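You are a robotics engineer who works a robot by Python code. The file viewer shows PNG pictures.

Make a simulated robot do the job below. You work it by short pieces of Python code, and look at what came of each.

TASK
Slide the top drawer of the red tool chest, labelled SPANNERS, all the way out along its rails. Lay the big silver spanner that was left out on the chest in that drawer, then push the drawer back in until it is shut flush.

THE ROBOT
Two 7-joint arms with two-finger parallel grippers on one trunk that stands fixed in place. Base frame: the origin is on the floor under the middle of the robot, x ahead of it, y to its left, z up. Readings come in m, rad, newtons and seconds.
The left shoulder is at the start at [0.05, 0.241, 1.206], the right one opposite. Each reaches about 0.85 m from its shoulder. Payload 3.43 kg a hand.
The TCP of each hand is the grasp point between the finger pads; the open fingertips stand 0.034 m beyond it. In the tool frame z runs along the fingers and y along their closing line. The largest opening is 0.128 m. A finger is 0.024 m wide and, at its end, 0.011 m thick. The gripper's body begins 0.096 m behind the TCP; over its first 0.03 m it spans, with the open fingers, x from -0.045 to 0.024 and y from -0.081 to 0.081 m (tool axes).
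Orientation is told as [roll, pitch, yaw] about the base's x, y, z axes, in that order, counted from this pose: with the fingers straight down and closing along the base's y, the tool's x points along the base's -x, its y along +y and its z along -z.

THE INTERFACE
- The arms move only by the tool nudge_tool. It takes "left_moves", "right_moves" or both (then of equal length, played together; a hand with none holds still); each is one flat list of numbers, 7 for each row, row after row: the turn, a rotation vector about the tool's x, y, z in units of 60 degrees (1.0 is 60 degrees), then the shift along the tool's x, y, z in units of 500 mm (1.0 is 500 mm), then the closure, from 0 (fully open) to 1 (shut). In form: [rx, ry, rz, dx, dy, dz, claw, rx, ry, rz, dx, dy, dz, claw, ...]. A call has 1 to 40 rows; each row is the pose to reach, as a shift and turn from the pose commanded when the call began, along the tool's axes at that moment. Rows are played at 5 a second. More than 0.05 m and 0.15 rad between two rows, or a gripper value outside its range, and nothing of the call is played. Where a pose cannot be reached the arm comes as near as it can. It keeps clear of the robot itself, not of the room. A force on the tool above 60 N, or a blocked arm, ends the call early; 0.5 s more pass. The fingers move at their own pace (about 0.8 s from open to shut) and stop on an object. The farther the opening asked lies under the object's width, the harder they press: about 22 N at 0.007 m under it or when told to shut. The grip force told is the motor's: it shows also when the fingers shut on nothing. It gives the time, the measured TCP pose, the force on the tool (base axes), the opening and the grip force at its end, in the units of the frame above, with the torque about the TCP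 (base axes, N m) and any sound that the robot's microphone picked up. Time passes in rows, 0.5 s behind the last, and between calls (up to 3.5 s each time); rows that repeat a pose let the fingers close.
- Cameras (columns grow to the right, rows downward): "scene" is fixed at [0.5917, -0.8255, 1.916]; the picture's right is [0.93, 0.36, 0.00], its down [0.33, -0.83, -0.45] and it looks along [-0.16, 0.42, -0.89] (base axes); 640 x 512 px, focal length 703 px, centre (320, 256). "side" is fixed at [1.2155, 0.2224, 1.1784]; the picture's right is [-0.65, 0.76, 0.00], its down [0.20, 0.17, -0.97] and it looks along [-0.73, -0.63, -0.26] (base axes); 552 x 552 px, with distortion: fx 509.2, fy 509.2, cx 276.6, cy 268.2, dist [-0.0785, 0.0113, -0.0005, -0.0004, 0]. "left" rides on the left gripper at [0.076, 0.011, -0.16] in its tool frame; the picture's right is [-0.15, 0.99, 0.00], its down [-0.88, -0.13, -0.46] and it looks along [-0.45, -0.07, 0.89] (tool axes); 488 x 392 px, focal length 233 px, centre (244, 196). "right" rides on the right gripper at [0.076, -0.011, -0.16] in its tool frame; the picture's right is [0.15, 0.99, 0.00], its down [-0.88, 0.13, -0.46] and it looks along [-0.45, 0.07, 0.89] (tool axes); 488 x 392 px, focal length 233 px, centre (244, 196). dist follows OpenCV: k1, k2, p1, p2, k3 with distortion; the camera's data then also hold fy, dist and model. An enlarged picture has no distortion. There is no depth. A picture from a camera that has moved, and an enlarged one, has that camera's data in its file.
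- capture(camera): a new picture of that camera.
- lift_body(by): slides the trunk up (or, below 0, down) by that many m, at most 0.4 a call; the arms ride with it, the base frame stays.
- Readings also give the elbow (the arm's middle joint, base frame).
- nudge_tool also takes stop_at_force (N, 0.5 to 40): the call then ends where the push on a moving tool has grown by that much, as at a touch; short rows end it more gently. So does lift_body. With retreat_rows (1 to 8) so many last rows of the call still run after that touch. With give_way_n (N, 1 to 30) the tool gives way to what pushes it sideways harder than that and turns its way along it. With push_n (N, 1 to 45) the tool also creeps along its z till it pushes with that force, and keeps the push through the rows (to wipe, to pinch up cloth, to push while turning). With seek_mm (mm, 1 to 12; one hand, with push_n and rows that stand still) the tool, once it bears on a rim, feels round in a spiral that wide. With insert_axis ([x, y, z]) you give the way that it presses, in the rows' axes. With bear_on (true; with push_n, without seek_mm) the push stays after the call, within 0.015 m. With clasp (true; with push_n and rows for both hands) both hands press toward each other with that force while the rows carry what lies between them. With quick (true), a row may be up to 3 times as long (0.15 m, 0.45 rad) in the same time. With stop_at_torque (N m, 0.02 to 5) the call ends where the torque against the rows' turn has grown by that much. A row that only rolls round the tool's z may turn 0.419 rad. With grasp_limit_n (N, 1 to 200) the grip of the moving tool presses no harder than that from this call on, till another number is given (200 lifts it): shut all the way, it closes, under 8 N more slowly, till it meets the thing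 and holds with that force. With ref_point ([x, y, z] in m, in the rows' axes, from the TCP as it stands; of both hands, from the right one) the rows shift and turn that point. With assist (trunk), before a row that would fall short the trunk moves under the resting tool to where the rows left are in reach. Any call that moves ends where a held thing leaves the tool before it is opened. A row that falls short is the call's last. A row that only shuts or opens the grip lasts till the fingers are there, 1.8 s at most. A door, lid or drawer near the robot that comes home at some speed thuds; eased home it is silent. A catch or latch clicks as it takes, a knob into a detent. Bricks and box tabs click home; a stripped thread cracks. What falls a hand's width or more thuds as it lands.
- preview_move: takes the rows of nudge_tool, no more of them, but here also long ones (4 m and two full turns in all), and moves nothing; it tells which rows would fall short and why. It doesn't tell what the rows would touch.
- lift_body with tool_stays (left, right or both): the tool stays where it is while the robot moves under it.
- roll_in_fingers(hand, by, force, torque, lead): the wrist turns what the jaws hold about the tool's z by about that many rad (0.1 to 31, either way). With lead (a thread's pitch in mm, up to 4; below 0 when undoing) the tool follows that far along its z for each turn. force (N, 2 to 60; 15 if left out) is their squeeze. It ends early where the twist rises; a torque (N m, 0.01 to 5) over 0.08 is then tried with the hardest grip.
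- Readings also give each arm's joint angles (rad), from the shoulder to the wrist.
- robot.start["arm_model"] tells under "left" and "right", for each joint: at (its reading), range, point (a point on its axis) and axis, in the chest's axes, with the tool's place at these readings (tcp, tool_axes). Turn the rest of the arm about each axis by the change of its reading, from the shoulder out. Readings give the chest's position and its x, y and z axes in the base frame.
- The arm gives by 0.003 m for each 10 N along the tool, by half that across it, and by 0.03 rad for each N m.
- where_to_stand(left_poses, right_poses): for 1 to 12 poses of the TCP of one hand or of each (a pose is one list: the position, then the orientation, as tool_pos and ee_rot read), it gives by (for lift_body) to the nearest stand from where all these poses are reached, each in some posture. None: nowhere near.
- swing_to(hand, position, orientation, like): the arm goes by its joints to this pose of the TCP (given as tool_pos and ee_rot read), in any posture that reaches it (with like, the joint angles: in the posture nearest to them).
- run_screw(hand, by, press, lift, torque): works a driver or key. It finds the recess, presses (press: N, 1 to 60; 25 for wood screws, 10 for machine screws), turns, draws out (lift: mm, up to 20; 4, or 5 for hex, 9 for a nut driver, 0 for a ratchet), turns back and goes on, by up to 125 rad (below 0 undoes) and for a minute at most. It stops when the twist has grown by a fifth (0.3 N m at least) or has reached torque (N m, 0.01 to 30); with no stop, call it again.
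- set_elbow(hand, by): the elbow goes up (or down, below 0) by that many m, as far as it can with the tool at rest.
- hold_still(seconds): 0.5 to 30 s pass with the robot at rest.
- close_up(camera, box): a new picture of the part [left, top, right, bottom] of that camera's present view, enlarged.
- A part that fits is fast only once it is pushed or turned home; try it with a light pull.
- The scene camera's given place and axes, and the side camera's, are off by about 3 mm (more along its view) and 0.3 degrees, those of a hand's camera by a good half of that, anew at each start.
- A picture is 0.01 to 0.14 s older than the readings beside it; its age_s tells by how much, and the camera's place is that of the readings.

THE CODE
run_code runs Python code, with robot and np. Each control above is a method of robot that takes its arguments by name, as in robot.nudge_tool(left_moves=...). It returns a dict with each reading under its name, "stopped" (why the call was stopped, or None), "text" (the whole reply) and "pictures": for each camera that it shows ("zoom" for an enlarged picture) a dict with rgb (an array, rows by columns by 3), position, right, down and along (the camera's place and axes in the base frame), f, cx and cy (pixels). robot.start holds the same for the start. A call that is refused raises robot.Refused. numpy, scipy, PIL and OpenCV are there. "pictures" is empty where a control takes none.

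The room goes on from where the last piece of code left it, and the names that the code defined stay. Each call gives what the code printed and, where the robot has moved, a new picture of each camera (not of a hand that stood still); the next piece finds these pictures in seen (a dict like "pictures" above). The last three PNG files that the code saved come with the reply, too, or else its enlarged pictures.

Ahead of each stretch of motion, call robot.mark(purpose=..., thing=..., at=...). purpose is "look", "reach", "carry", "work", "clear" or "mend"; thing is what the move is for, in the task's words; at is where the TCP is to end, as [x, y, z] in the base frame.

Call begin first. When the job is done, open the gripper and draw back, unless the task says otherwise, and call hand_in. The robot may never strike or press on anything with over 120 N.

Request:
begin()

```text
The code runs in /workdir/runs/start0.
clock: 0.0
left_tool_pos: [0.4361, -0.0595, 1.0497]
left_ee_rot: [0.0, 0.001, 0.001]
left_contact_force: [1.2, 0.0, -0.1]
left_torque: [-0.01, -0.03, 0.01]
left_width: 0.1279
left_grip_force: 0.1
left_joint angles: [1.712, 0.023, -1.494, 1.379, 1.696, -1.676, 1.368]
left_elbow: [0.3573, 0.2282, 1.2547]
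right_tool_pos: [0.3061, -0.3625, 1.1153]
right_ee_rot: [0.0, 0.0, 0.002]
right_contact_force: [0.0, 0.0, -0.4]
right_torque: [0.03, -0.01, -0.01]
right_width: 0.1278
right_grip_force: 0.0
right_joint angles: [0.07, 1.883, 0.304, 2.178, -1.098, 1.682, -2.47]
right_elbow: [0.0615, -0.5339, 1.3096]
trunk travel left (down, up): [-0.378, 0.023]
chest position: [0.0002, -0.001, 1.2073]
chest axes: [[1.0, 0.0, 0.0], [0.0, 1.0, 0.0], [0.0, 0.0, 1.0]]
at 0 s; pictures: scene, right, left, side
```

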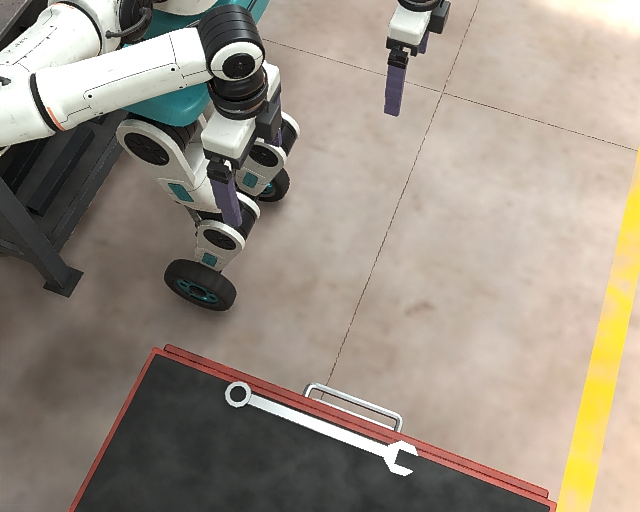

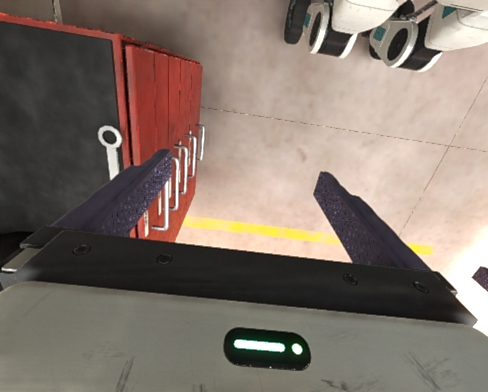

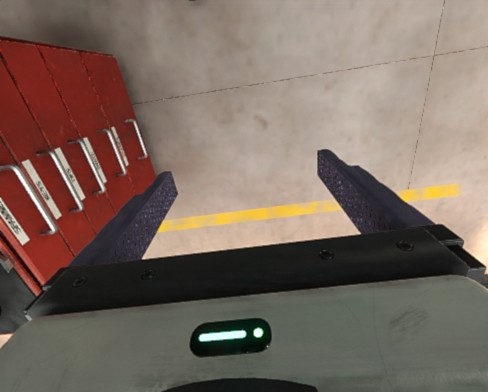

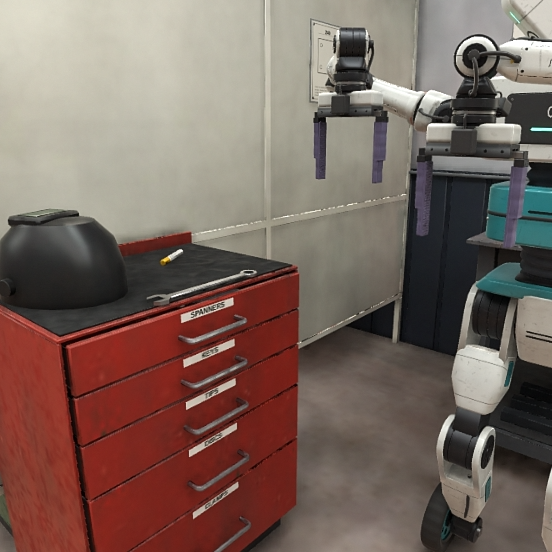

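```python
import numpy as np, json
from PIL import Image
s=robot.start
print(s.keys())
for k,v in s['pictures'].items():
    print(k,{a:b for a,b in v.items() if a!='rgb'})
print(s['arm_model'])
z1=robot.close_up(camera='side',box=[130,240,310,420])
z2=robot.close_up(camera='scene',box=[210,340,440,512])
z3=robot.close_up(camera='side',box=[0,180,320,500])
for z in (z1,z2,z3):
    print({a:(b if a!='rgb' else b.shape) for a,b in z['pictures']['zoom'].items()})
```

```text
dict_keys(['stopped', 'text', 'clock', 'left_tool_pos', 'left_ee_rot', 'left_contact_force', 'left_torque', 'left_width', 'left_grip_force', 'left_joint angles', 'left_elbow', 'right_tool_pos', 'right_ee_rot', 'right_contact_force', 'right_torque', 'right_width', 'right_grip_force', 'right_joint angles', 'right_elbow', 'trunk travel left (down, up)', 'chest position', 'chest axes', 'pictures', 'arm_model'])
scene {'position': array([ 0.5917, -0.8255,  1.916 ]), 'right': array([0.9313, 0.3643, 0.    ]), 'down': array([ 0.3261, -0.8334, -0.4462]), 'along': array([-0.1626,  0.4155, -0.8949]), 'f': 703.4, 'cx': 320.0, 'cy': 256.0, 'age_s': 0.026}
right {'position': array([ 0.2299, -0.3746,  1.2745]), 'right': array([-0.1482,  0.989 , -0.0012]), 'down': array([0.8795, 0.1323, 0.457 ]), 'along': array([ 0.4521,  0.0667, -0.8894]), 'f': 233.4, 'cx': 244.0, 'cy': 196.0, 'age_s': 0.033}
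left {'position': array([ 0.3607, -0.0463,  1.209 ]), 'right': array([ 0.1455,  0.9894, -0.0012]), 'down': array([ 0.8805, -0.1289,  0.456 ]), 'along': array([ 0.451 , -0.0675, -0.89  ]), 'f': 233.4, 'cx': 244.0, 'cy': 196.0, 'age_s': 0.026}
side {'position': array([1.2155, 0.2224, 1.1784]), 'right': array([-0.6522,  0.7581,  0.    ]), 'down': array([ 0.1951,  0.1679, -0.9663]), 'along': array([-0.7325, -0.6302, -0.2574]), 'f': 509.2, 'cx': 276.6, 'cy': 268.2, 'fy': 509.2, 'dist': array([-0.0785,  0.0113, -0.0005, -0.0004,  0.    ]), 'model': 'radial', 'age_s': 0.02}
{'left': {'at': [1.71304, 0.02286, -1.49435, 1.37933, 1.69594, -1.67534, 1.36851], 'range': [[-1.15192, 2.96706], [-0.40143, 2.56563], [-2.56563, 2.56563], [0.03491, 2.51327], [-2.86234, 2.86234], [-2.00713, 2.00713], [-3.00197, 3.00197]], 'point': [[0.05, 0.1768, 0.0], [0.05, 0.2412, 0.0], [0.142, 0.2433, 0.0132], [0.357, 0.2283, 0.0455], [0.3956, 0.139, 0.058], [0.4364, -0.0597, 0.0793], [0.4364, -0.0597, 0.0243]], 'axis': [[0.0, -1.0, 0.0], [-0.1417, 0.0, 0.9899], [-0.9896, -0.0229, -0.1417], [0.143, -0.0763, -0.9868], [-0.2, 0.9742, -0.1044], [-0.9796, -0.2011, 0.0], [0.0, 0.0001, 1.0]], 'slides': [False, False, False, False, False, False, False], 'tcp': [0.4364, -0.0597, -0.1567], 'tool_axes': [[-1.0, -0.0002, 0.0], [-0.0002, 1.0, -0.0001], [0.0, -0.0001, -1.0]]}, 'right': {'at': [0.06946, 1.88321, 0.30386, 2.17887, -1.09868, 1.68285, -2.46982], 'range': [[-1.15192, 2.96706], [-0.40143, 2.56563], [-2.56563, 2.56563], [0.03491, 2.51327], [-2.86234, 2.86234], [-2.00713, 2.00713], [-3.00197, 3.00197]], 'point': [[0.05, -0.1767, 0.0], [0.05, -0.2411, 0.0], [0.048, -0.3296, 0.0285], [0.062, -0.5343, 0.1021], [0.1469, -0.4894, 0.1219], [0.3055, -0.3631, 0.1448], [0.3055, -0.3631, 0.0898]], 'axis': [[0.0, -1.0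, 0.0], [-0.9976, 0.0, -0.0694], [-0.0213, -0.9516, 0.3066], [-0.3614, 0.2933, 0.8851], [0.7773, 0.6191, 0.1123], [-0.623, 0.7822, 0.0002], [0.0002, 0.0004, -1.0]], 'slides': [False, False, False, False, False, False, False], 'tcp': [0.3056, -0.363, -0.0912], 'tool_axes': [[-1.0, -0.0009, -0.0002], [-0.0009, 1.0, 0.0004], [0.0002, 0.0004, -1.0]]}}
{'position': array([1.2155, 0.2224, 1.1784]), 'right': array([-0.6522,  0.7581,  0.    ]), 'down': array([ 0.1951,  0.1679, -0.9663]), 'along': array([-0.7325, -0.6302, -0.2574]), 'f': 1541.8, 'cx': 449.9, 'cy': 85.8, 'age_s': 0.02, 'rgb': (552, 552, 3)}
{'position': array([ 0.5917, -0.8255,  1.916 ]), 'right': array([0.9313, 0.3643, 0.    ]), 'down': array([ 0.3261, -0.8334, -0.4462]), 'along': array([-0.1626,  0.4155, -0.8949]), 'f': 1957.2, 'cx': 306.1, 'cy': -200.3, 'age_s': 0.026, 'rgb': (512, 640, 3)}
{'position': array([1.2155, 0.2224, 1.1784]), 'right': array([-0.6522,  0.7581,  0.    ]), 'down': array([ 0.1951,  0.1679, -0.9663]), 'along': array([-0.7325, -0.6302, -0.2574]), 'f': 846.5, 'cx': 478.4, 'cy': 150.3, 'age_s': 0.02, 'rgb': (552, 552, 3)}
at 0 s; pictures: 002_zoom.png, 003_zoom.png, 004_zoom.png
```

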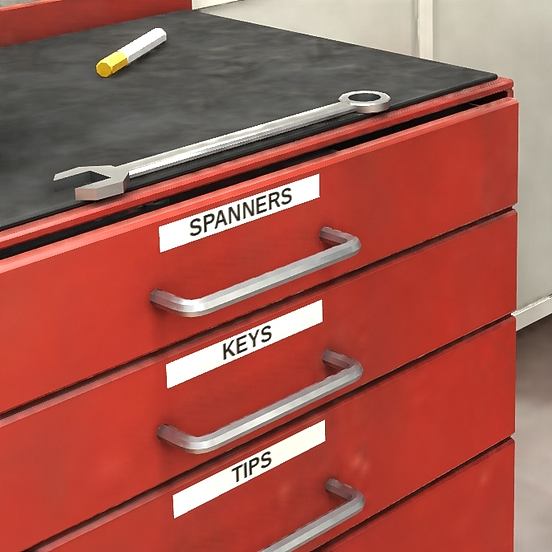

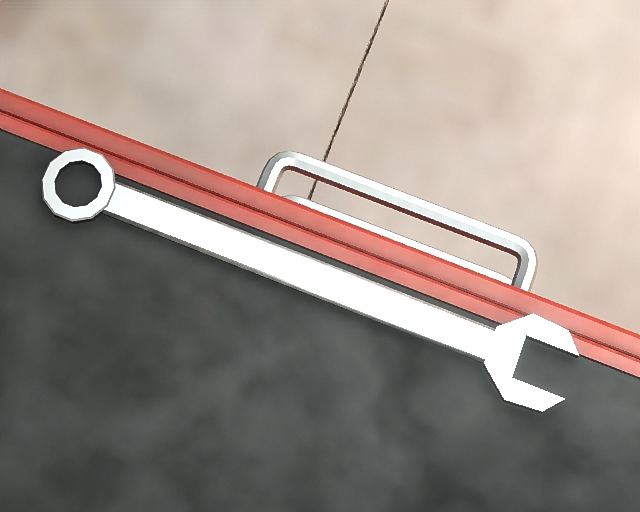

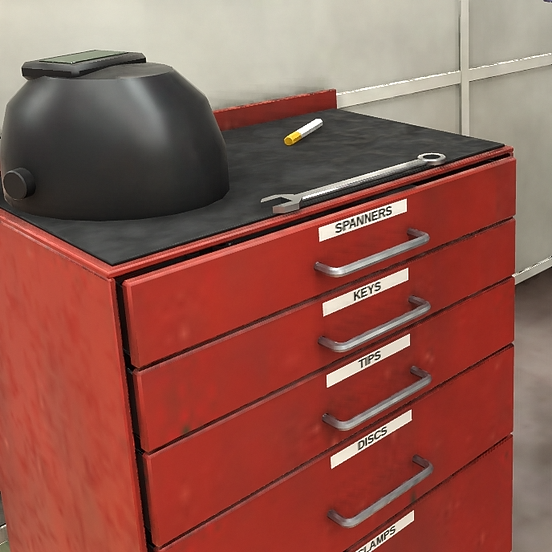

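```python
import cv2
def ray(c,u,v):
    if 'dist' in c and c.get('dist') is not None:
        K=np.array([[c['f'],0,c['cx']],[0,c.get('fy',c['f']),c['cy']],[0,0,1]])
        p=cv2.undistortPoints(np.array([[[u,v]]],float),K,np.array(c['dist']))[0,0]
        x,y=p
    else:
        x=(u-c['cx'])/c['f'];y=(v-c['cy'])/c['f']
    d=np.array(c['along'])+x*np.array(c['right'])+y*np.array(c['down'])
    return np.array(c['position']),d/np.linalg.norm(d)
def tri(*obs):
    A=np.zeros((3,3));b=np.zeros(3);R=[]
    for c,u,v in obs:
        o,d=ray(c,u,v);M=np.eye(3)-np.outer(d,d);A+=M;b+=M@o;R.append((o,M))
    p=np.linalg.solve(A,b)
    return p.round(4),[round(float(np.linalg.norm(M@(p-o))),4) for o,M in R]
def proj(c,p):
    q=np.array(p)-np.array(c['position']);z=q@c['along'];x=q@c['right']/z;y=q@c['down']/z
    if c.get('dist') is not None:
        k1,k2,p1,p2,k3=c['dist'];r2=x*x+y*y;k=1+k1*r2+k2*r2*r2
        x,y=x*k+2*p1*x*y+p2*(r2+2*x*x),y*k+p1*(r2+2*y*y)+2*p2*x*y
    return np.array([c['cx']+c['f']*x,c['cy']+c['f']*y])
def onz(c,u,v,z):
    o,d=ray(c,u,v);return (o+d*(z-o[2])/d[2]).round(4)
def ony(c,u,v,y):
    o,d=ray(c,u,v);return (o+d*(y-o[1])/d[1]).round(4)
A=z1['pictures']['zoom'];B=z2['pictures']['zoom'];C=z3['pictures']['zoom']
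P=s['pictures']
print('ring',tri((A,365,97),(B,79,183)), tri((A,365,97),(B,79,183),(P['right'],110,137)))
print('jaw tip back',tri((A,54,175),(B,565,399)))
print('jaw tip front',tri((A,76,189),(B,579,355)))
print('handle corner near robot',tri((A,355,245),(B,285,159)))
print('handle corner far',tri((A,188,309),(B,529,248)))
print('chest top corner near robot',tri((A,513,80),(P['scene'],154,348)))
print('chest top corner far',tri((C,110,268),(P['scene'],556,504)))
print('drawer top corner near',tri((A,518,101),(P['scene'],166,344)))
print('drawer top corner far',tri((C,129,285),(P['scene'],548,491)))
z4=robot.close_up(camera='scene',box=[120,320,240,416])
z5=robot.close_up(camera='scene',box=[480,432,580,512])
z6=robot.close_up(camera='right',box=[60,20,260,250])
```

```text
ring (array([ 0.3673, -0.5977,  0.855 ]), [0.0013, 0.0013]) (array([ 0.3648, -0.5987,  0.8535]), [0.0013, 0.0032, 0.0028])
jaw tip back (array([ 0.652 , -0.6106,  0.8585]), [0.002, 0.002])
jaw tip front (array([ 0.6525, -0.5857,  0.8544]), [0.0016, 0.0016])
handle corner near robot (array([ 0.4587, -0.5224,  0.7752]), [0.0017, 0.0017])
handle corner far (array([ 0.6132, -0.5218,  0.7758]), [0.0009, 0.0009])
chest top corner near robot (array([ 0.2071, -0.5755,  0.8407]), [0.0017, 0.0017])
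chest top corner far (array([ 0.8589, -0.5762,  0.8452]), [0.0025, 0.0025])
drawer top corner near (array([ 0.2182, -0.5599,  0.8274]), [0.0007, 0.0007])
drawer top corner far (array([ 0.8488, -0.5589,  0.8283]), [0.0017, 0.0017])
at 0 s; pictures: 005_zoom.png, 006_zoom.png, 007_zoom.png
```

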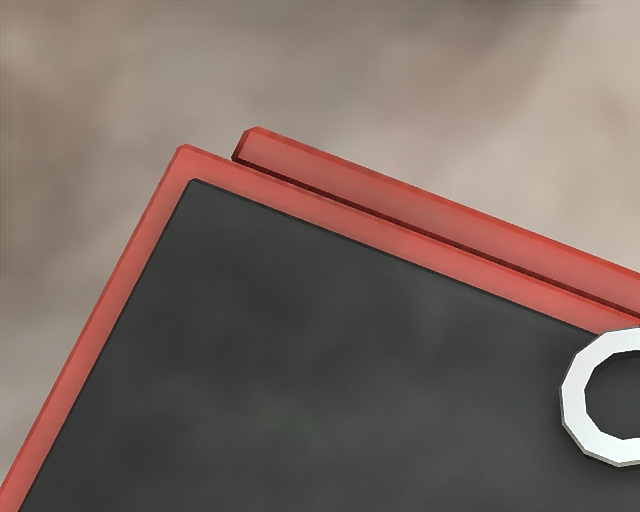

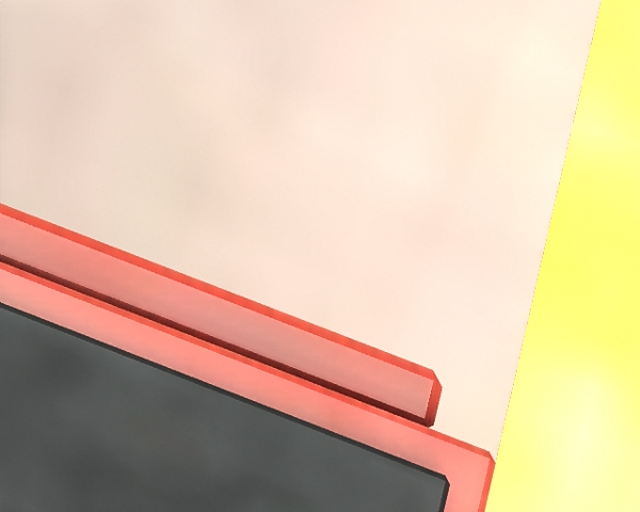

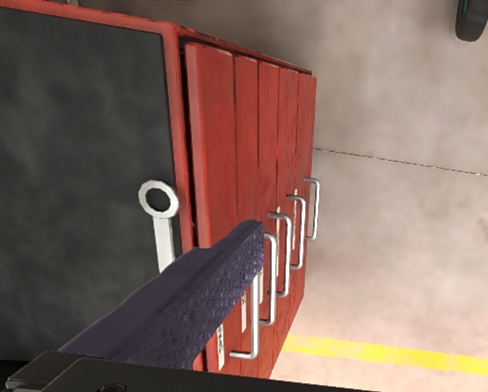

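```python
z7=robot.close_up(camera='side',box=[295,80,410,195])
z8=robot.close_up(camera='side',box=[400,120,540,260])
z9=robot.close_up(camera='side',box=[165,285,260,380])
```

```text
at 0 s; pictures: 008_zoom.png, 009_zoom.png, 010_zoom.png
```

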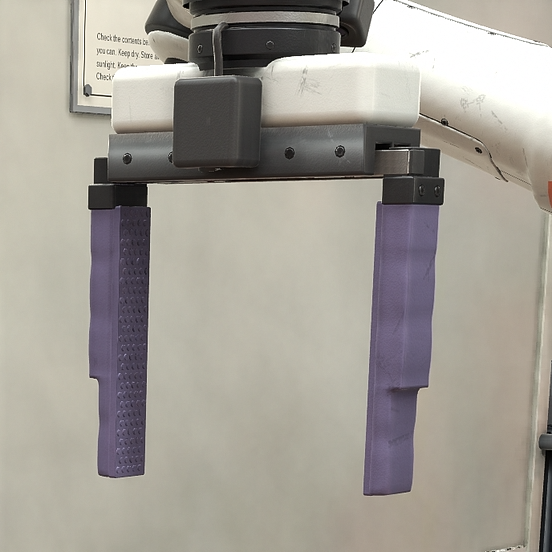

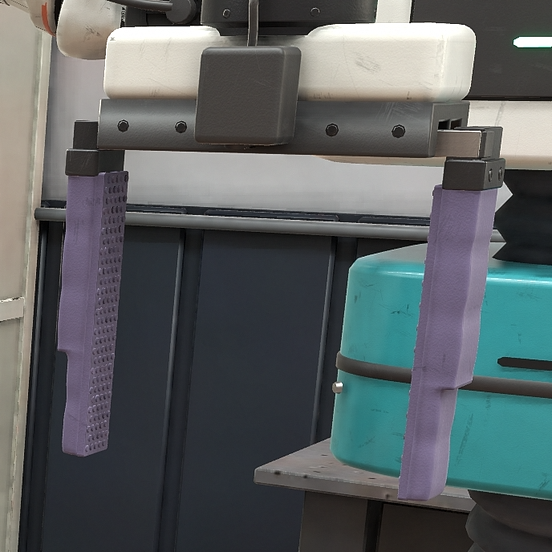

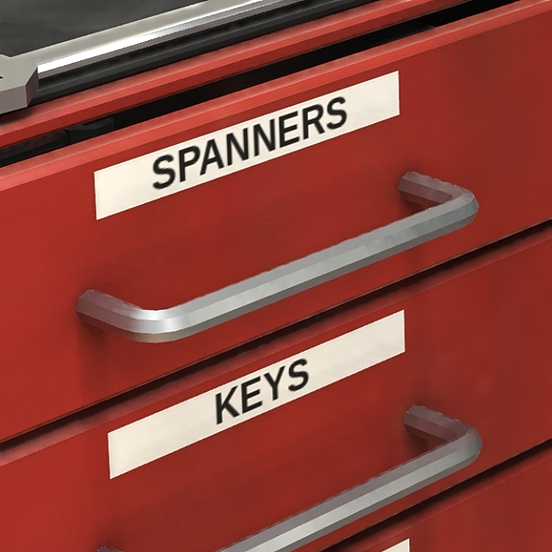

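```python
from scipy.spatial.transform import Rotation as Rot, Slerp
R0=np.diag([-1.,1,-1])
def Rm(rpy): return Rot.from_euler('xyz',rpy).as_matrix()@R0
def rpy_of(R): return Rot.from_matrix(R@R0.T).as_euler('xyz')
def tips(r,h):
    p=np.array(r[h+'_tool_pos']);R=Rm(r[h+'_ee_rot']);w=r[h+'_width']/2
    return [p+R@np.array([sx*0.012,sy*(w+t),0.034]) for sy in(-1,1) for sx in(-1,1) for t in (0,0.011)]
def overlay(c,pts,name,sc=1,col=(0,255,0)):
    im=cv2.resize(np.ascontiguousarray(c['rgb']),None,fx=sc,fy=sc,interpolation=cv2.INTER_CUBIC)
    for p in pts:
        u=proj(c,p)*sc
        cv2.circle(im,(int(round(u[0])),int(round(u[1]))),2,col,-1)
    Image.fromarray(im).save(name)
D=z7['pictures']['zoom'];E=z8['pictures']['zoom'];F=z9['pictures']['zoom']
overlay(D,tips(s,'right'),'a.png')
G=robot.close_up(camera='scene',box=[170,90,350,234])['pictures']['zoom']
overlay(G,tips(s,'right'),'b.png')
overlay(P['right'],tips(s,'right')+[[0.4587,-0.5224,0.7752],[0.6132,-0.5218,0.7758],[0.3673,-0.5977,0.855],[0.2071,-0.5755,0.8407],[0.2182,-0.5599,0.8274]],'c.png',2)
print(ony(F,88,305,-0.559),ony(F,408,186,-0.559),ony(F,300,273,-0.521),ony(F,300,258,-0.521),ony(F,300,289,-0.521),ony(F,0,441,-0.559),ony(F,0,190,-0.559))
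```

```text
[ 0.6113 -0.559   0.7732] [ 0.452 -0.559  0.773] [ 0.5447 -0.521   0.7749] [ 0.5444 -0.521   0.7807] [ 0.5449 -0.521   0.7688] [ 0.6523 -0.559   0.7354] [ 0.646  -0.559   0.8264]
at 0 s; pictures: a.png, b.png, c.png
```

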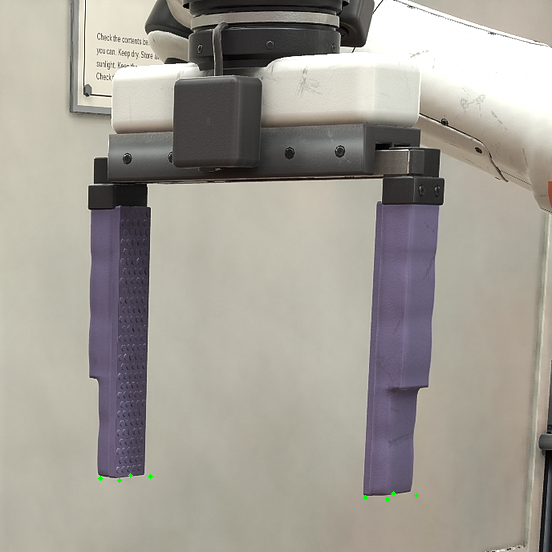

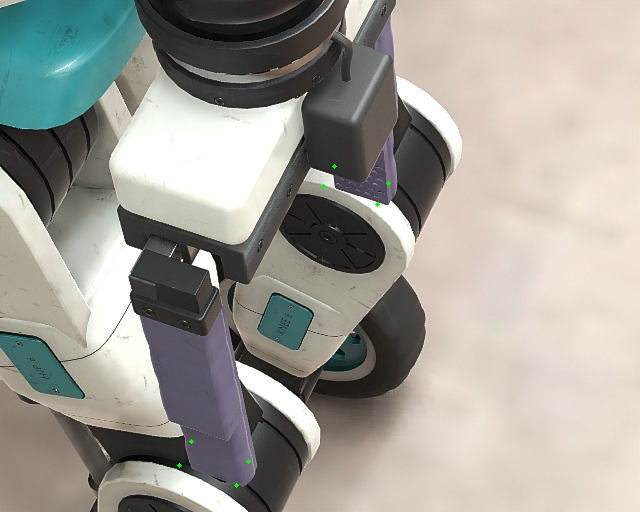

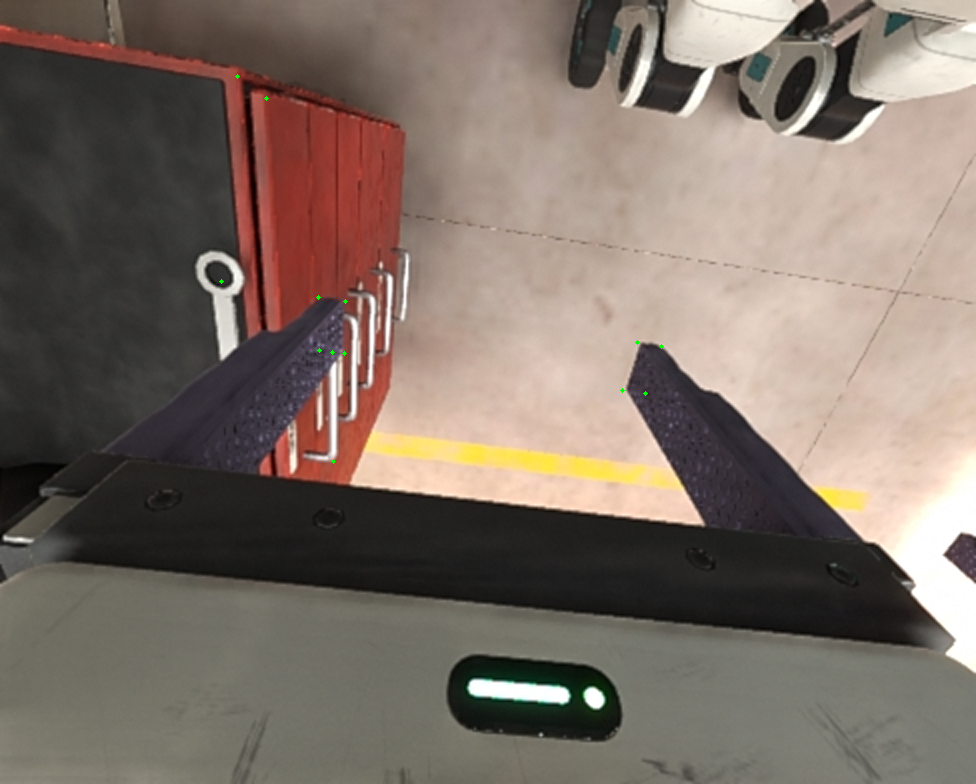

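```python
print('helmet base',[onz(C,u,v,0.847) for u,v in [(229,192),(200,208),(130,219),(60,217),(10,205)]])
print('back of top',onz(C,336,110,0.847),'marker',onz(C,290,142,0.853),onz(C,320,122,0.853))
last=s
def clo(w): return float(np.clip(1-w/0.128,0,1))
def rows_from(poses,r=None,h='right'):
    r=r or last
    p0=np.array(r[h+'_tool_pos']);Ra=Rm(r[h+'_ee_rot']);out=[]
    for p,R,c in poses:
        rv=Rot.from_matrix(Ra.T@R).as_rotvec()/np.radians(60)
        d=Ra.T@(np.array(p)-p0)/0.5
        out+=[*map(float,rv),*map(float,d),float(c)]
    return out
def ease(n):
    t=np.arange(1,n+1)/n
    return 0.5-0.5*np.cos(np.pi*t)
def bez(pts,n):
    pts=np.array(pts,float)
    def ev(t):
        q=pts.copy()
        while len(q)>1:q=q[:-1]*(1-t)+q[1:]*t
        return q[0]
    cur=np.array([ev(t) for t in np.linspace(0,1,400)])
    L=np.r_[0,np.cumsum(np.linalg.norm(np.diff(cur,axis=0),axis=1))]
    return [np.array([np.interp(e*L[-1],L,cur[:,i]) for i in range(3)]) for e in ease(n)]
def path(pts,n,c0,c1,R1=R0,r=None):
    r=r or last
    ps=bez([r['right_tool_pos']]+list(pts),n)
    sl=Slerp([0,1],Rot.from_matrix([Rm(r['right_ee_rot']),R1]))
    return [(p,sl(min(1,e)).as_matrix(),c0+(c1-c0)*min(1,(i+1)/(0.7*n))) for i,(p,e) in enumerate(zip(ps,ease(n)))]
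def show(r):
    for k in ['stopped','clock','right_tool_pos','right_ee_rot','right_contact_force','right_torque','right_width','right_grip_force','right_joint angles','right_elbow','chest position']:
        print(k,r.get(k))
pp=[([0.528,-0.520,0.88],R0,.75),([0.528,-0.520,0.787],R0,.75),([0.528,-0.40,0.787],R0,1),([0.528,-0.25,0.787],R0,1),([0.528,-0.12,0.787],R0,1),([0.528,-0.15,0.92],R0,.7),([0.51,-0.598,0.93],R0,.7),([0.51,-0.598,0.882],R0,.7),([0.51,-0.4,0.93],R0,.7),([0.51,-0.35,0.775],R0,.7)]
print(robot.preview_move(right_moves=rows_from(pp))['text'])
```

```text
helmet base [array([ 0.6388, -0.696 ,  0.847 ]), array([ 0.6981, -0.6675,  0.847 ]), array([ 0.7732, -0.694 ,  0.847 ]), array([ 0.8233, -0.7629,  0.847 ]), array([ 0.8435, -0.854 ,  0.847 ])]
back of top [ 0.2246 -0.978   0.847 ] marker [ 0.4421 -0.8283  0.853 ] [ 0.3236 -0.9018  0.853 ]
right hand would fall short: row 1, 2, 3, 4, 5, 6, 7, 8, 9, 10 (row 1: joint 1, 7 at its end (1 is at the shoulder); short by 0.066 m and 0.0 rad; another posture of the arm reaches the last pose; with assist the robot looks for a place from which the rows are in reach)
at 0 s; pictures: scene, side
```

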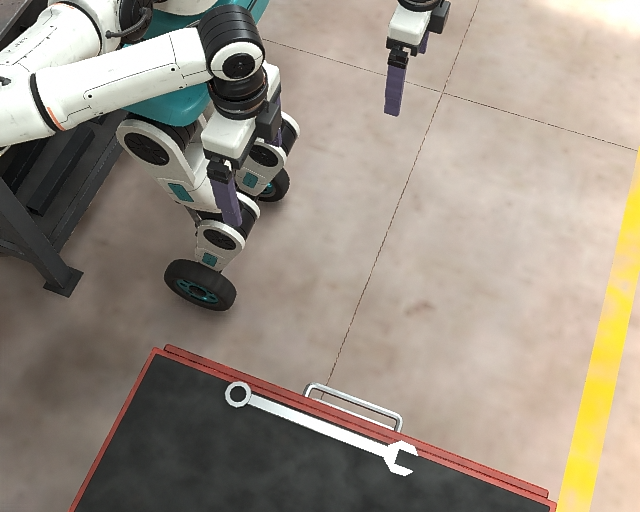

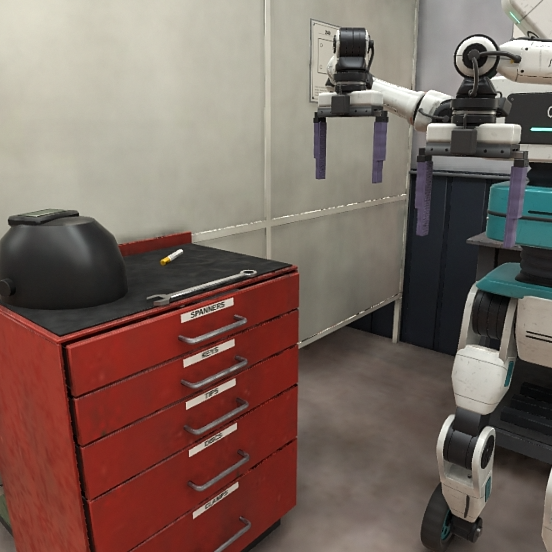

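```python
from scipy.optimize import least_squares
M=s['arm_model']['right'];lo,hi=np.array(M['range']).T
def fk(q,ch=(0,0,1.2065),M=M):
    R=np.eye(3);t=np.zeros(3);pts=[]
    for i in range(7):
        p=np.array(M['point'][i]);a=np.array(M['axis'][i]);a=a/np.linalg.norm(a)
        pts.append(R@p+t+ch)
        Ri=Rot.from_rotvec(a*(q[i]-M['at'][i])).as_matrix()
        t=R@(p-Ri@p)+t;R=R@Ri
    return R@np.array(M['tcp'])+t+ch,R@np.array(M['tool_axes']).T,np.array(pts)
def ik(p,R,q0,ch=(0,0,1.2065),w=1e-3):
    def f(q):
        a,b,_=fk(q,ch);return np.r_[a-p,0.3*Rot.from_matrix(b@R.T).as_rotvec(),w*(q-q0)]
    r=least_squares(f,np.clip(q0,lo+1e-3,hi-1e-3),bounds=(lo,hi))
    return r.x,np.linalg.norm(r.fun[:6])
rng=np.random.default_rng(0)
for nm,R in [('yaw0',R0),('yaw180',Rm([0,0,np.pi]))]:
    print(nm);S=[]
    for k in range(40):
        q,e=ik(np.array([0.528,-0.52,0.787]),R,rng.uniform(lo,hi))
        if e<1e-3:S.append(q)
    for q in sorted(S,key=lambda q:q[2]):print(q.round(2),fk(q)[2][3].round(3),np.minimum(q-lo,hi-q).min().round(2))
print(robot.where_to_stand(right_poses=[list(p)+[0,0,0] for p,_,_ in pp])['text'])
```

```text
yaw0
[ 1.55  0.73 -2.57  0.74 -0.72  0.95  2.87] [ 0.288 -0.44   1.185] 0.0
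[ 1.55  0.73 -2.57  0.74 -0.72  0.95  2.87] [ 0.288 -0.44   1.185] 0.0
[ 1.3   0.86 -1.81  0.74 -1.35  1.14  3.  ] [ 0.259 -0.463  1.144] 0.0
[ 1.25  0.86 -1.68  0.74  1.69 -1.18 -0.13] [ 0.255 -0.464  1.136] 0.71
[ 1.1   0.86 -1.32  0.74  1.44 -1.28 -0.13] [ 0.247 -0.463  1.112] 0.71
[ 0.86  0.74 -0.61  0.74  0.93 -1.47 -0.21] [ 0.241 -0.442  1.065] 0.54
[ 0.84  0.71 -0.49  0.74  0.82 -1.5  -0.24] [ 0.241 -0.435  1.057] 0.51
[ 0.83  0.7  -0.46  0.74  0.8  -1.51 -0.25] [ 0.242 -0.434  1.056] 0.5
[ 0.79  0.61 -0.2   0.74 -2.58  1.57  2.82] [ 0.246 -0.416  1.041] 0.18
[ 0.79  0.61 -0.2   0.74  0.57 -1.57 -0.32] [ 0.246 -0.416  1.041] 0.44
[ 0.78  0.54 -0.01  0.74  0.39 -1.6  -0.38] [ 0.252 -0.401  1.033] 0.41
[ 0.79  0.54  0.    0.74 -2.77  1.6   2.75] [ 0.253 -0.4    1.032] 0.09
[ 0.79  0.51  0.08  0.74  0.29 -1.61 -0.42] [ 0.255 -0.393  1.03 ] 0.4
[ 0.79  0.5   0.09  0.74 -2.86  1.61  2.72] [ 0.256 -0.392  1.029] 0.0
[1.12 0.14 1.37 0.74 2.07 1.42 2.26] [ 0.326 -0.304  1.078] 0.54
[ 1.31  0.15  1.82  0.74 -1.54 -1.24 -0.93] [ 0.342 -0.305  1.122] 0.55
[ 1.33  0.15  1.89  0.74 -1.62 -1.21 -0.93] [ 0.343 -0.307  1.129] 0.56
[1.4  0.18 2.06 0.74 1.35 1.14 2.22] [ 0.346 -0.314  1.145] 0.51
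[ 1.49  0.24  2.33  0.74 -2.1  -1.03 -0.87] [ 0.345 -0.33   1.168] 0.24
[1.54 0.3  2.51 0.74 0.81 0.97 2.33] [ 0.342 -0.344  1.181] 0.06
[1.55 0.32 2.57 0.74 0.74 0.95 2.35] [ 0.341 -0.349  1.184] 0.0
[ 1.55  0.32  2.57  0.74 -2.4  -0.95 -0.79] [ 0.341 -0.349  1.184] 0.0
yaw180
[ 1.55  0.73 -2.57  0.74 -0.72  0.95 -0.27] [ 0.288 -0.44   1.185] 0.0
[ 1.55  0.74 -2.54  0.74 -0.74  0.96 -0.26] [ 0.287 -0.441  1.184] 0.02
[ 1.54  0.75 -2.5   0.74  2.36 -0.96  2.89] [ 0.285 -0.443  1.182] 0.07
[ 1.35  0.85 -1.94  0.74 -1.26  1.11 -0.15] [ 0.263 -0.461  1.151] 0.63
[ 1.32  0.85 -1.85  0.74 -1.32  1.13 -0.14] [ 0.26  -0.462  1.147] 0.71
[ 1.28  0.86 -1.76  0.74 -1.39  1.16 -0.14] [ 0.257 -0.463  1.141] 0.71
[ 1.09  0.85 -1.29  0.74 -1.72  1.28 -0.13] [ 0.246 -0.462  1.111] 0.71
[ 1.08  0.85 -1.25  0.74 -1.74  1.29 -0.14] [ 0.246 -0.462  1.108] 0.71
[ 1.06  0.85 -1.2   0.74  1.36 -1.31  3.  ] [ 0.245 -0.461  1.105] 0.0
[ 1.06  0.84 -1.2   0.74  1.36 -1.31  3.  ] [ 0.245 -0.461  1.105] 0.0
[ 1.    0.83 -1.06  0.74 -1.88  1.35 -0.15] [ 0.243 -0.458  1.095] 0.66
[ 0.89  0.76 -0.69  0.74 -2.15  1.45 -0.2 ] [ 0.241 -0.445  1.071] 0.56
[ 0.81  0.4   0.35  0.74 -0.   -1.63  2.61] [ 0.268 -0.368  1.026] 0.38
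[ 0.85  0.32  0.56  0.74 -0.23 -1.62  2.53] [ 0.28  -0.35   1.028] 0.39
[ 0.86  0.32  0.58  0.74 -0.24 -1.62  2.52] [ 0.281 -0.349  1.029] 0.39
[ 0.87  0.31  0.61  0.74  2.86  1.61 -0.64] [ 0.283 -0.346  1.03 ] 0.0
[ 1.    0.19  1.04  0.74 -0.74 -1.53  2.35] [ 0.308 -0.316  1.051] 0.48
[ 1.1   0.15  1.31  0.74  2.12  1.44 -0.86] [ 0.323 -0.306  1.073] 0.55
[ 1.2   0.13  1.56  0.74 -1.27 -1.34  2.23] [ 0.334 -0.302  1.096] 0.54
[ 1.3   0.14  1.8   0.74 -1.52 -1.25  2.22] [ 0.342 -0.305  1.12 ] 0.55
[ 1.3   0.15  1.82  0.74  1.6   1.24 -0.93] [ 0.342 -0.305  1.122] 0.55
[ 1.36  0.16  1.95  0.74  1.46  1.18 -0.92] [ 0.344 -0.31   1.135] 0.56
[ 1.55  0.32  2.57  0.74  0.74  0.96 -0.79] [ 0.341 -0.349  1.184] 0.0
[ 1.55  0.32  2.57  0.74 -2.4  -0.96  2.35] [ 0.341 -0.349  1.184] 0.0
[ 1.55  0.32  2.57  0.74  0.74  0.96 -0.79] [ 0.341 -0.349  1.184] 0.0
by: None
at 0 s; pictures: scene, side
```

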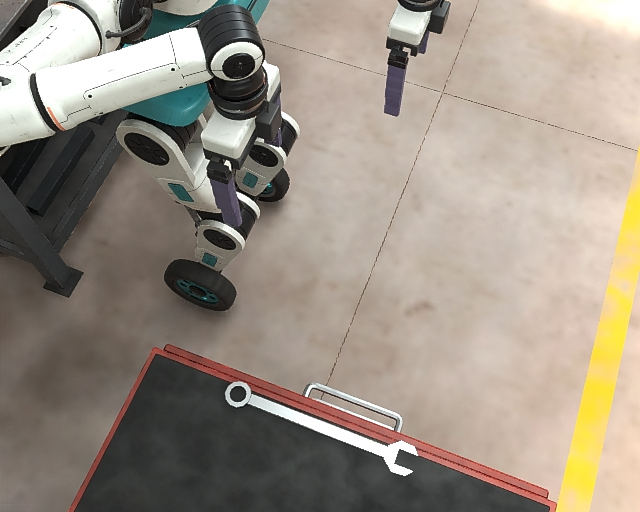

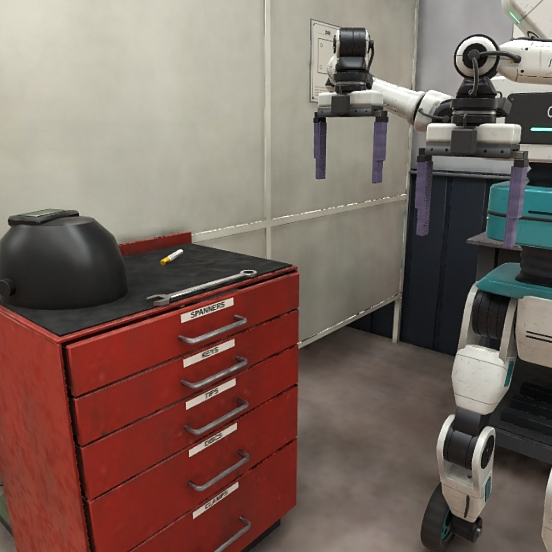

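```python
R1=Rm([0,0,np.pi]);q0=np.array(s['right_joint angles'])
for qq in ([1.3,0.85,-1.8,0.74,-1.35,1.14,-0.14],[1.1,0.85,-1.3,0.74,-1.7,1.28,-0.14]):
    qg,e=ik(np.array([0.528,-0.518,0.89]),R1,np.array(qq));print(qg.round(2),e)
    for t in np.linspace(0,1,11):
        p,R,pts=fk(q0+(qg-q0)*t);print(round(t,1),p.round(3),R[:,2].round(2),pts[3].round(2))
    q=qg
    for p,_,_ in pp:
        q,e=ik(np.array(p),R1,q);print(p,q.round(2),round(e,4),fk(q)[2][3].round(2))
for y in (-0.52,-0.25,-0.22,-0.19,-0.16,-0.13):
    print(y,robot.where_to_stand(right_poses=[[0.528,y,0.787,0,0,np.pi],[0.528,y,0.9,0,0,np.pi]])['text'])
```

```text
[ 1.53  0.99 -1.8   0.97 -1.44  1.33 -0.03] 3.937465107580167e-06
0.0 [ 0.306 -0.363  1.116] [ 0.  0. -1.] [ 0.06 -0.53  1.31]
0.1 [ 0.33  -0.388  1.102] [ 0.03  0.13 -0.99] [ 0.05 -0.54  1.28]
0.2 [ 0.352 -0.411  1.079] [ 0.06  0.23 -0.97] [ 0.05 -0.55  1.25]
0.3 [ 0.374 -0.428  1.049] [ 0.08  0.31 -0.95] [ 0.06 -0.55  1.22]
0.4 [ 0.396 -0.439  1.014] [ 0.08  0.37 -0.93] [ 0.08 -0.55  1.2 ]
0.5 [ 0.417 -0.444  0.976] [ 0.07  0.4  -0.92] [ 0.1  -0.55  1.18]
0.6 [ 0.439 -0.447  0.94 ] [ 0.05  0.39 -0.92] [ 0.13 -0.54  1.17]
0.7 [ 0.459 -0.451  0.91 ] [ 0.03  0.35 -0.94] [ 0.15 -0.53  1.16]
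0.8 [ 0.481 -0.462  0.888] [ 0.    0.27 -0.96] [ 0.18 -0.52  1.16]
0.9 [ 0.503 -0.484  0.88 ] [-0.01  0.16 -0.99] [ 0.21 -0.5   1.18]
1.0 [ 0.528 -0.518  0.89 ] [-0.  0. -1.] [ 0.24 -0.49  1.19]
[0.528, -0.52, 0.88] [ 1.5   0.98 -1.8   0.95 -1.43  1.31 -0.04] 0.0 [ 0.24 -0.49  1.19]
[0.528, -0.52, 0.787] [ 1.29  0.86 -1.79  0.74 -1.37  1.15 -0.14] 0.0 [ 0.26 -0.46  1.14]
[0.528, -0.4, 0.787] [ 1.35  0.84 -1.84  1.13 -1.52  1.12  0.3 ] 0.0 [ 0.26 -0.46  1.15]
[0.528, -0.25, 0.787] [ 1.37  0.63 -1.86  1.29 -1.62  1.14  0.69] 0.0 [ 0.31 -0.41  1.15]
[0.528, -0.12, 0.787] [ 1.36  0.34 -1.85  1.2  -1.63  1.18  0.9 ] 0.0 [ 0.34 -0.33  1.14]
[0.528, -0.15, 0.92] [ 1.59  0.5  -1.77  1.42 -1.52  1.39  0.91] 0.0 [ 0.33 -0.37  1.21]
[0.51, -0.598, 0.93] [ 1.56  1.02 -1.74  0.74 -1.44  1.45 -0.29] 0.0 [ 0.23 -0.49  1.2 ]
[0.51, -0.598, 0.882] [ 1.45  0.98 -1.73  0.67 -1.41  1.35 -0.32] 0.0 [ 0.24 -0.49  1.18]
[0.51, -0.4, 0.93] [ 1.59  1.02 -1.73  1.42 -1.54  1.43  0.39] 0.0 [ 0.23 -0.5   1.21]
[0.51, -0.35, 0.775] [ 1.3   0.84 -1.8   1.29 -1.63  1.12  0.49] 0.0 [ 0.26 -0.46  1.14]
[ 1.25  0.98 -1.28  0.97 -1.73  1.49 -0.03] 3.165279716679467e-06
0.0 [ 0.306 -0.363  1.116] [ 0.  0. -1.] [ 0.06 -0.53  1.31]
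0.1 [ 0.334 -0.393  1.108] [ 0.06  0.09 -0.99] [ 0.06 -0.54  1.28]
0.2 [ 0.359 -0.422  1.092] [ 0.1   0.16 -0.98] [ 0.06 -0.55  1.25]
0.3 [ 0.382 -0.448  1.067] [ 0.13  0.22 -0.97] [ 0.06 -0.55  1.22]
0.4 [ 0.403 -0.468  1.037] [ 0.14  0.26 -0.96] [ 0.08 -0.55  1.2 ]
0.5 [ 0.424 -0.482  1.002] [ 0.14  0.27 -0.95] [ 0.1  -0.55  1.18]
0.6 [ 0.445 -0.489  0.968] [ 0.12  0.27 -0.95] [ 0.12 -0.54  1.16]
0.7 [ 0.465 -0.494  0.936] [ 0.09  0.25 -0.96] [ 0.14 -0.53  1.15]
0.8 [ 0.485 -0.498  0.91 ] [ 0.05  0.2  -0.98] [ 0.17 -0.52  1.14]
0.9 [ 0.506 -0.505  0.894] [ 0.02  0.11 -0.99] [ 0.2  -0.51  1.15]
1.0 [ 0.528 -0.518  0.89 ] [-0.  0. -1.] [ 0.23 -0.49  1.15]
[0.528, -0.52, 0.88] [ 1.24  0.98 -1.29  0.95 -1.72  1.47 -0.04] 0.0 [ 0.23 -0.49  1.15]
[0.528, -0.52, 0.787] [ 1.09  0.85 -1.3   0.74 -1.71  1.28 -0.13] 0.0 [ 0.25 -0.46  1.11]
[0.528, -0.4, 0.787] [ 1.07  0.85 -1.33  1.13 -1.81  1.31  0.28] 0.0 [ 0.25 -0.46  1.11]
[0.528, -0.25, 0.787] [ 1.09  0.64 -1.37  1.29 -1.91  1.37  0.64] 0.0 [ 0.28 -0.41  1.09]
[0.528, -0.12, 0.787] [ 1.11  0.35 -1.41  1.2  -1.97  1.41  0.85] 0.0 [ 0.32 -0.33  1.08]
[0.528, -0.15, 0.92] [ 1.3   0.49 -1.31  1.42 -1.83  1.66  0.89] 0.0 [ 0.32 -0.37  1.13]
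[0.51, -0.598, 0.93] [ 1.33  1.01 -1.23  0.74 -1.76  1.57 -0.29] 0.0 [ 0.23 -0.49  1.17]
[0.51, -0.598, 0.882] [ 1.25  0.97 -1.23  0.67 -1.73  1.47 -0.32] 0.0 [ 0.23 -0.49  1.15]
[0.51, -0.4, 0.93] [ 1.26  1.01 -1.23  1.42 -1.74  1.61  0.38] 0.0 [ 0.22 -0.49  1.16]
[0.51, -0.35, 0.775] [ 1.02  0.84 -1.33  1.29 -1.88  1.31  0.45] 0.0 [ 0.24 -0.46  1.09]
-0.52 by: -0.1
-0.25 by: -0.1
-0.22 by: -0.1
-0.19 by: -0.1
-0.16 by: -0.1
-0.13 by: -0.1
at 0 s; pictures: scene, side
```

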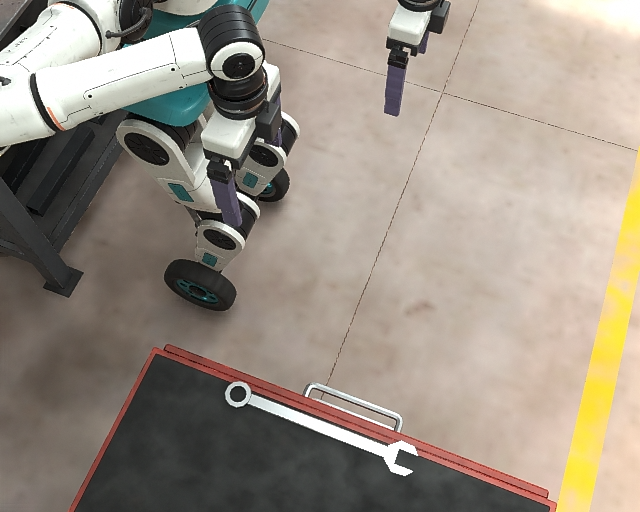

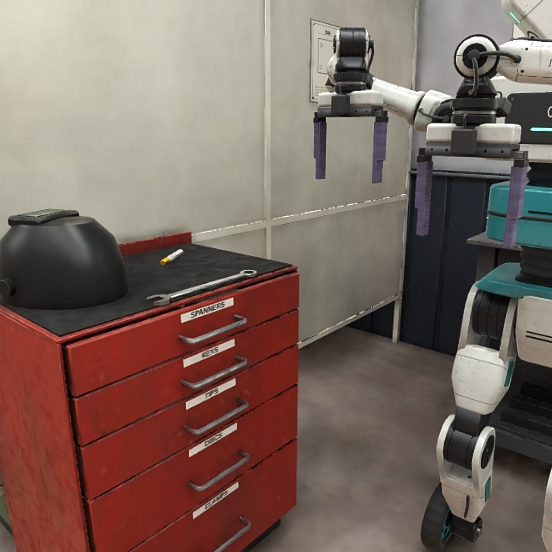

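```python
for p in ([0.528,-0.52,0.787],[0.528,-0.52,0.9],[0.528,-0.25,0.787],[0.528,-0.25,0.9],[0.51,-0.598,0.882],[0.51,-0.35,0.775],[0.306,-0.3625,1.115]):
    print(p,[robot.where_to_stand(right_poses=[p+[0,0,yw]])['text'] for yw in (0,3.14)])
for sg in (-1,1):
    ps=path([[0.5,-0.45,1.05],[0.528,-0.52,0.9]],30,0,0.75,Rm([0,0,sg*3.13]))
    ps+=[(p,R1,c) for p,_,c in pp]
    print(sg,robot.preview_move(right_moves=rows_from(ps))['text'])
```

```text
[0.528, -0.52, 0.787] ['by: -0.2', 'by: -0.2']
[0.528, -0.52, 0.9] ['by: 0.0', 'by: 0.0']
[0.528, -0.25, 0.787] ['by: -0.1', 'by: -0.1']
[0.528, -0.25, 0.9] ['by: 0.0', 'by: 0.0']
[0.51, -0.598, 0.882] ['by: None', 'by: None']
[0.51, -0.35, 0.775] ['by: -0.1', 'by: -0.1']
[0.306, -0.3625, 1.115] ['by: 0.0', 'by: 0.0']
-1 right hand would fall short: row 31, 32, 33, 34, 35, 36, 37, 38, 39, 40 (row 31: joint 1, 7 at its end (1 is at the shoulder); short by 0.013 m and 3.63 rad; another posture of the arm reaches the last pose; with assist the robot looks for a place from which the rows are in reach)
1 right hand would fall short: row 9, 10, 11, 12, 13, 14, 15, 16, 17, 18, 19, 20, 21, 22, 23, 24, 25, 26, 27, 28, 29, 30, 31, 32, 33, 34, 35, 36, 37, 38, 39, 40 (row 9: joint 1, 7 at its end (1 is at the shoulder); short by 0.015 m and 0.122 rad; another posture of the arm reaches the last pose; with assist the robot looks for a place from which the rows are in reach)
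at 0 s; pictures: scene, side
```

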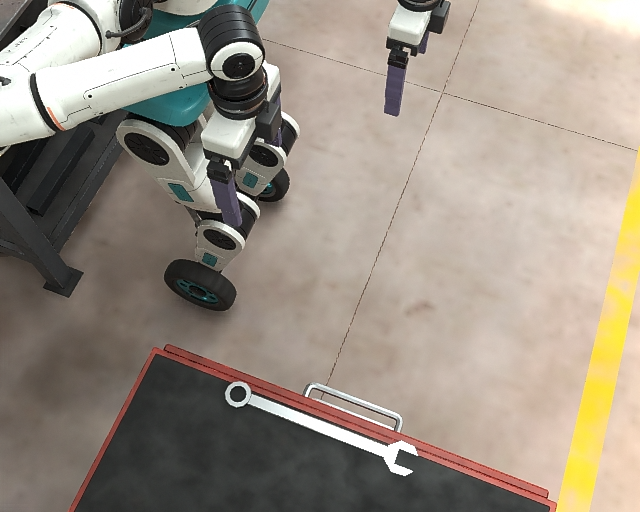

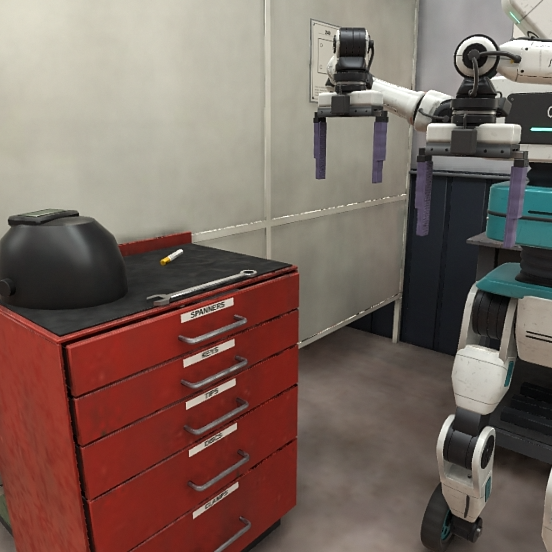

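```python
Rn=Rm([0,0,-3.135])
ps=path([[0.5,-0.45,1.05],[0.528,-0.52,0.9]],28,0,0.75,Rn)
ps2=ps+[(p,Rn,c) for p,_,c in pp]
print(robot.preview_move(right_moves=rows_from(ps2))['text'])
for yy in (-0.25,-0.2,-0.16):
    p3=[[0.528,-0.52,0.787],[0.528,-0.4,0.787],[0.528,yy,0.787],[0.528,yy,0.92],[0.51,-0.598,0.93],[0.51,-0.598,0.88],[0.51,-0.598,0.93],[0.51,-0.4,0.93],[0.51,-0.4,0.775],[0.51,-0.4,0.93],[0.528,yy,0.92],[0.528,yy,0.787]]
    r=robot.preview_move(right_moves=rows_from(ps+[(p,Rn,.7) for p in p3]));print(yy,r['text'])
print({k:v for k,v in r.items() if k!='pictures'})
```

```text
right hand would fall short: row 29, 30, 31, 32, 33, 34, 35, 36, 37, 38 (row 29: joint 1, 2 at its end (1 is at the shoulder); short by 0.016 m and 0.0 rad; another posture of the arm reaches the last pose; with assist the robot looks for a place from which the rows are in reach)
-0.25 right hand would fall short: row 29, 30, 31, 32, 33, 34, 35, 37, 38, 39, 40 (row 29: joint 1, 2 at its end (1 is at the shoulder); short by 0.109 m and 0.0 rad; another posture of the arm reaches the last pose; with assist the robot looks for a place from which the rows are in reach)
-0.2 right hand would fall short: row 29, 30, 31, 32, 33, 34, 35, 37, 38, 39, 40 (row 29: joint 1, 2 at its end (1 is at the shoulder); short by 0.109 m and 0.0 rad; another posture of the arm reaches the last pose; with assist the robot looks for a place from which the rows are in reach)
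-0.16 right hand would fall short: row 29, 30, 31, 32, 33, 34, 35, 37, 38, 39, 40 (row 29: joint 1, 2 at its end (1 is at the shoulder); short by 0.109 m and 0.0 rad; another posture of the arm reaches the last pose; with assist the robot looks for a place from which the rows are in reach)
{'stopped': None, 'text': 'right hand would fall short: row 29, 30, 31, 32, 33, 34, 35, 37, 38, 39, 40 (row 29: joint 1, 2 at its end (1 is at the shoulder); short by 0.109 m and 0.0 rad; another posture of the arm reaches the last pose; with assist the robot looks for a place from which the rows are in reach)', 'right hand would fall short': 'row 29, 30, 31, 32, 33, 34, 35, 37, 38, 39, 40 (row 29: joint 1, 2 at its end (1 is at the shoulder); short by 0.109 m and 0.0 rad; another posture of the arm reaches the last pose; with assist the robot looks for a place from which the rows are in reach)'}
at 0 s; pictures: scene, side
```

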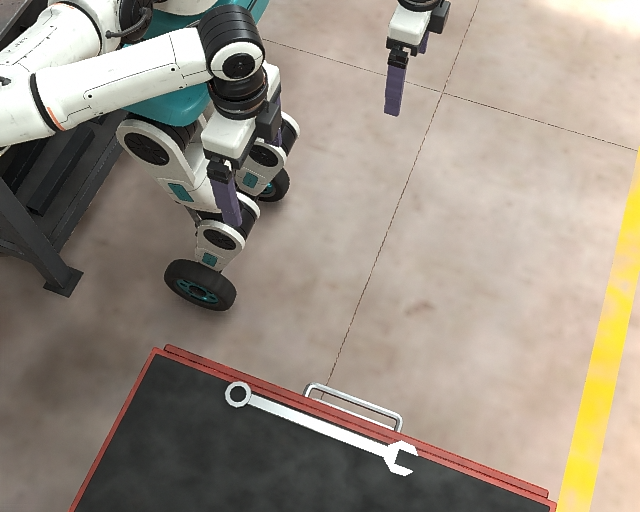

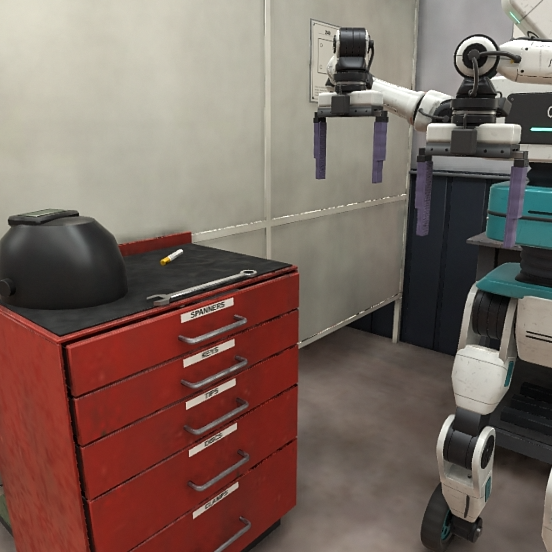

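```python
pg=np.array([0.528,-0.512,0.945])
qg,e=ik(pg,R1,np.array([1.35,1.0,-1.45,1.0,-1.65,1.5,0.0]));print(qg.round(2),e)
robot.mark(purpose='reach',thing='handle of the top drawer (SPANNERS)',at=[0.528,-0.521,0.787])
last=robot.swing_to(hand='right',position=pg.tolist(),orientation=[0,0,-3.1415],like=qg.tolist())
print(last['text'])
```

```text
[ 1.43  1.02 -1.42  1.03 -1.65  1.56  0.01] 4.6362792438752527e-07
clock: 3.3
left_tool_pos: [0.4362, -0.0595, 1.0497]
left_ee_rot: [0.0, 0.001, 0.001]
left_contact_force: [0.3, -0.2, 0.5]
left_torque: [0.0, 0.01, -0.01]
left_width: 0.1279
left_grip_force: 0.0
left_joint angles: [1.714, 0.023, -1.494, 1.379, 1.696, -1.676, 1.368]
left_elbow: [0.3573, 0.2282, 1.2547]
right_tool_pos: [0.5305, -0.5121, 0.9438]
right_ee_rot: [-0.003, -0.003, 3.137]
right_contact_force: [0.1, 0.1, 0.1]
right_torque: [0.01, 0.0, 0.0]
right_width: 0.1278
right_grip_force: 0.0
right_joint angles: [1.438, 1.014, -1.424, 1.023, -1.646, 1.564, 0.007]
right_elbow: [0.2292, -0.4946, 1.1853]
trunk travel left (down, up): [-0.378, 0.023]
chest position: [-0.0006, 0.0015, 1.206]
chest axes: [[1.0, 0.0, -0.0001], [0.0, 1.0, 0.0001], [0.0001, -0.0001, 1.0]]
at 3 s; pictures: scene, right, side
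```

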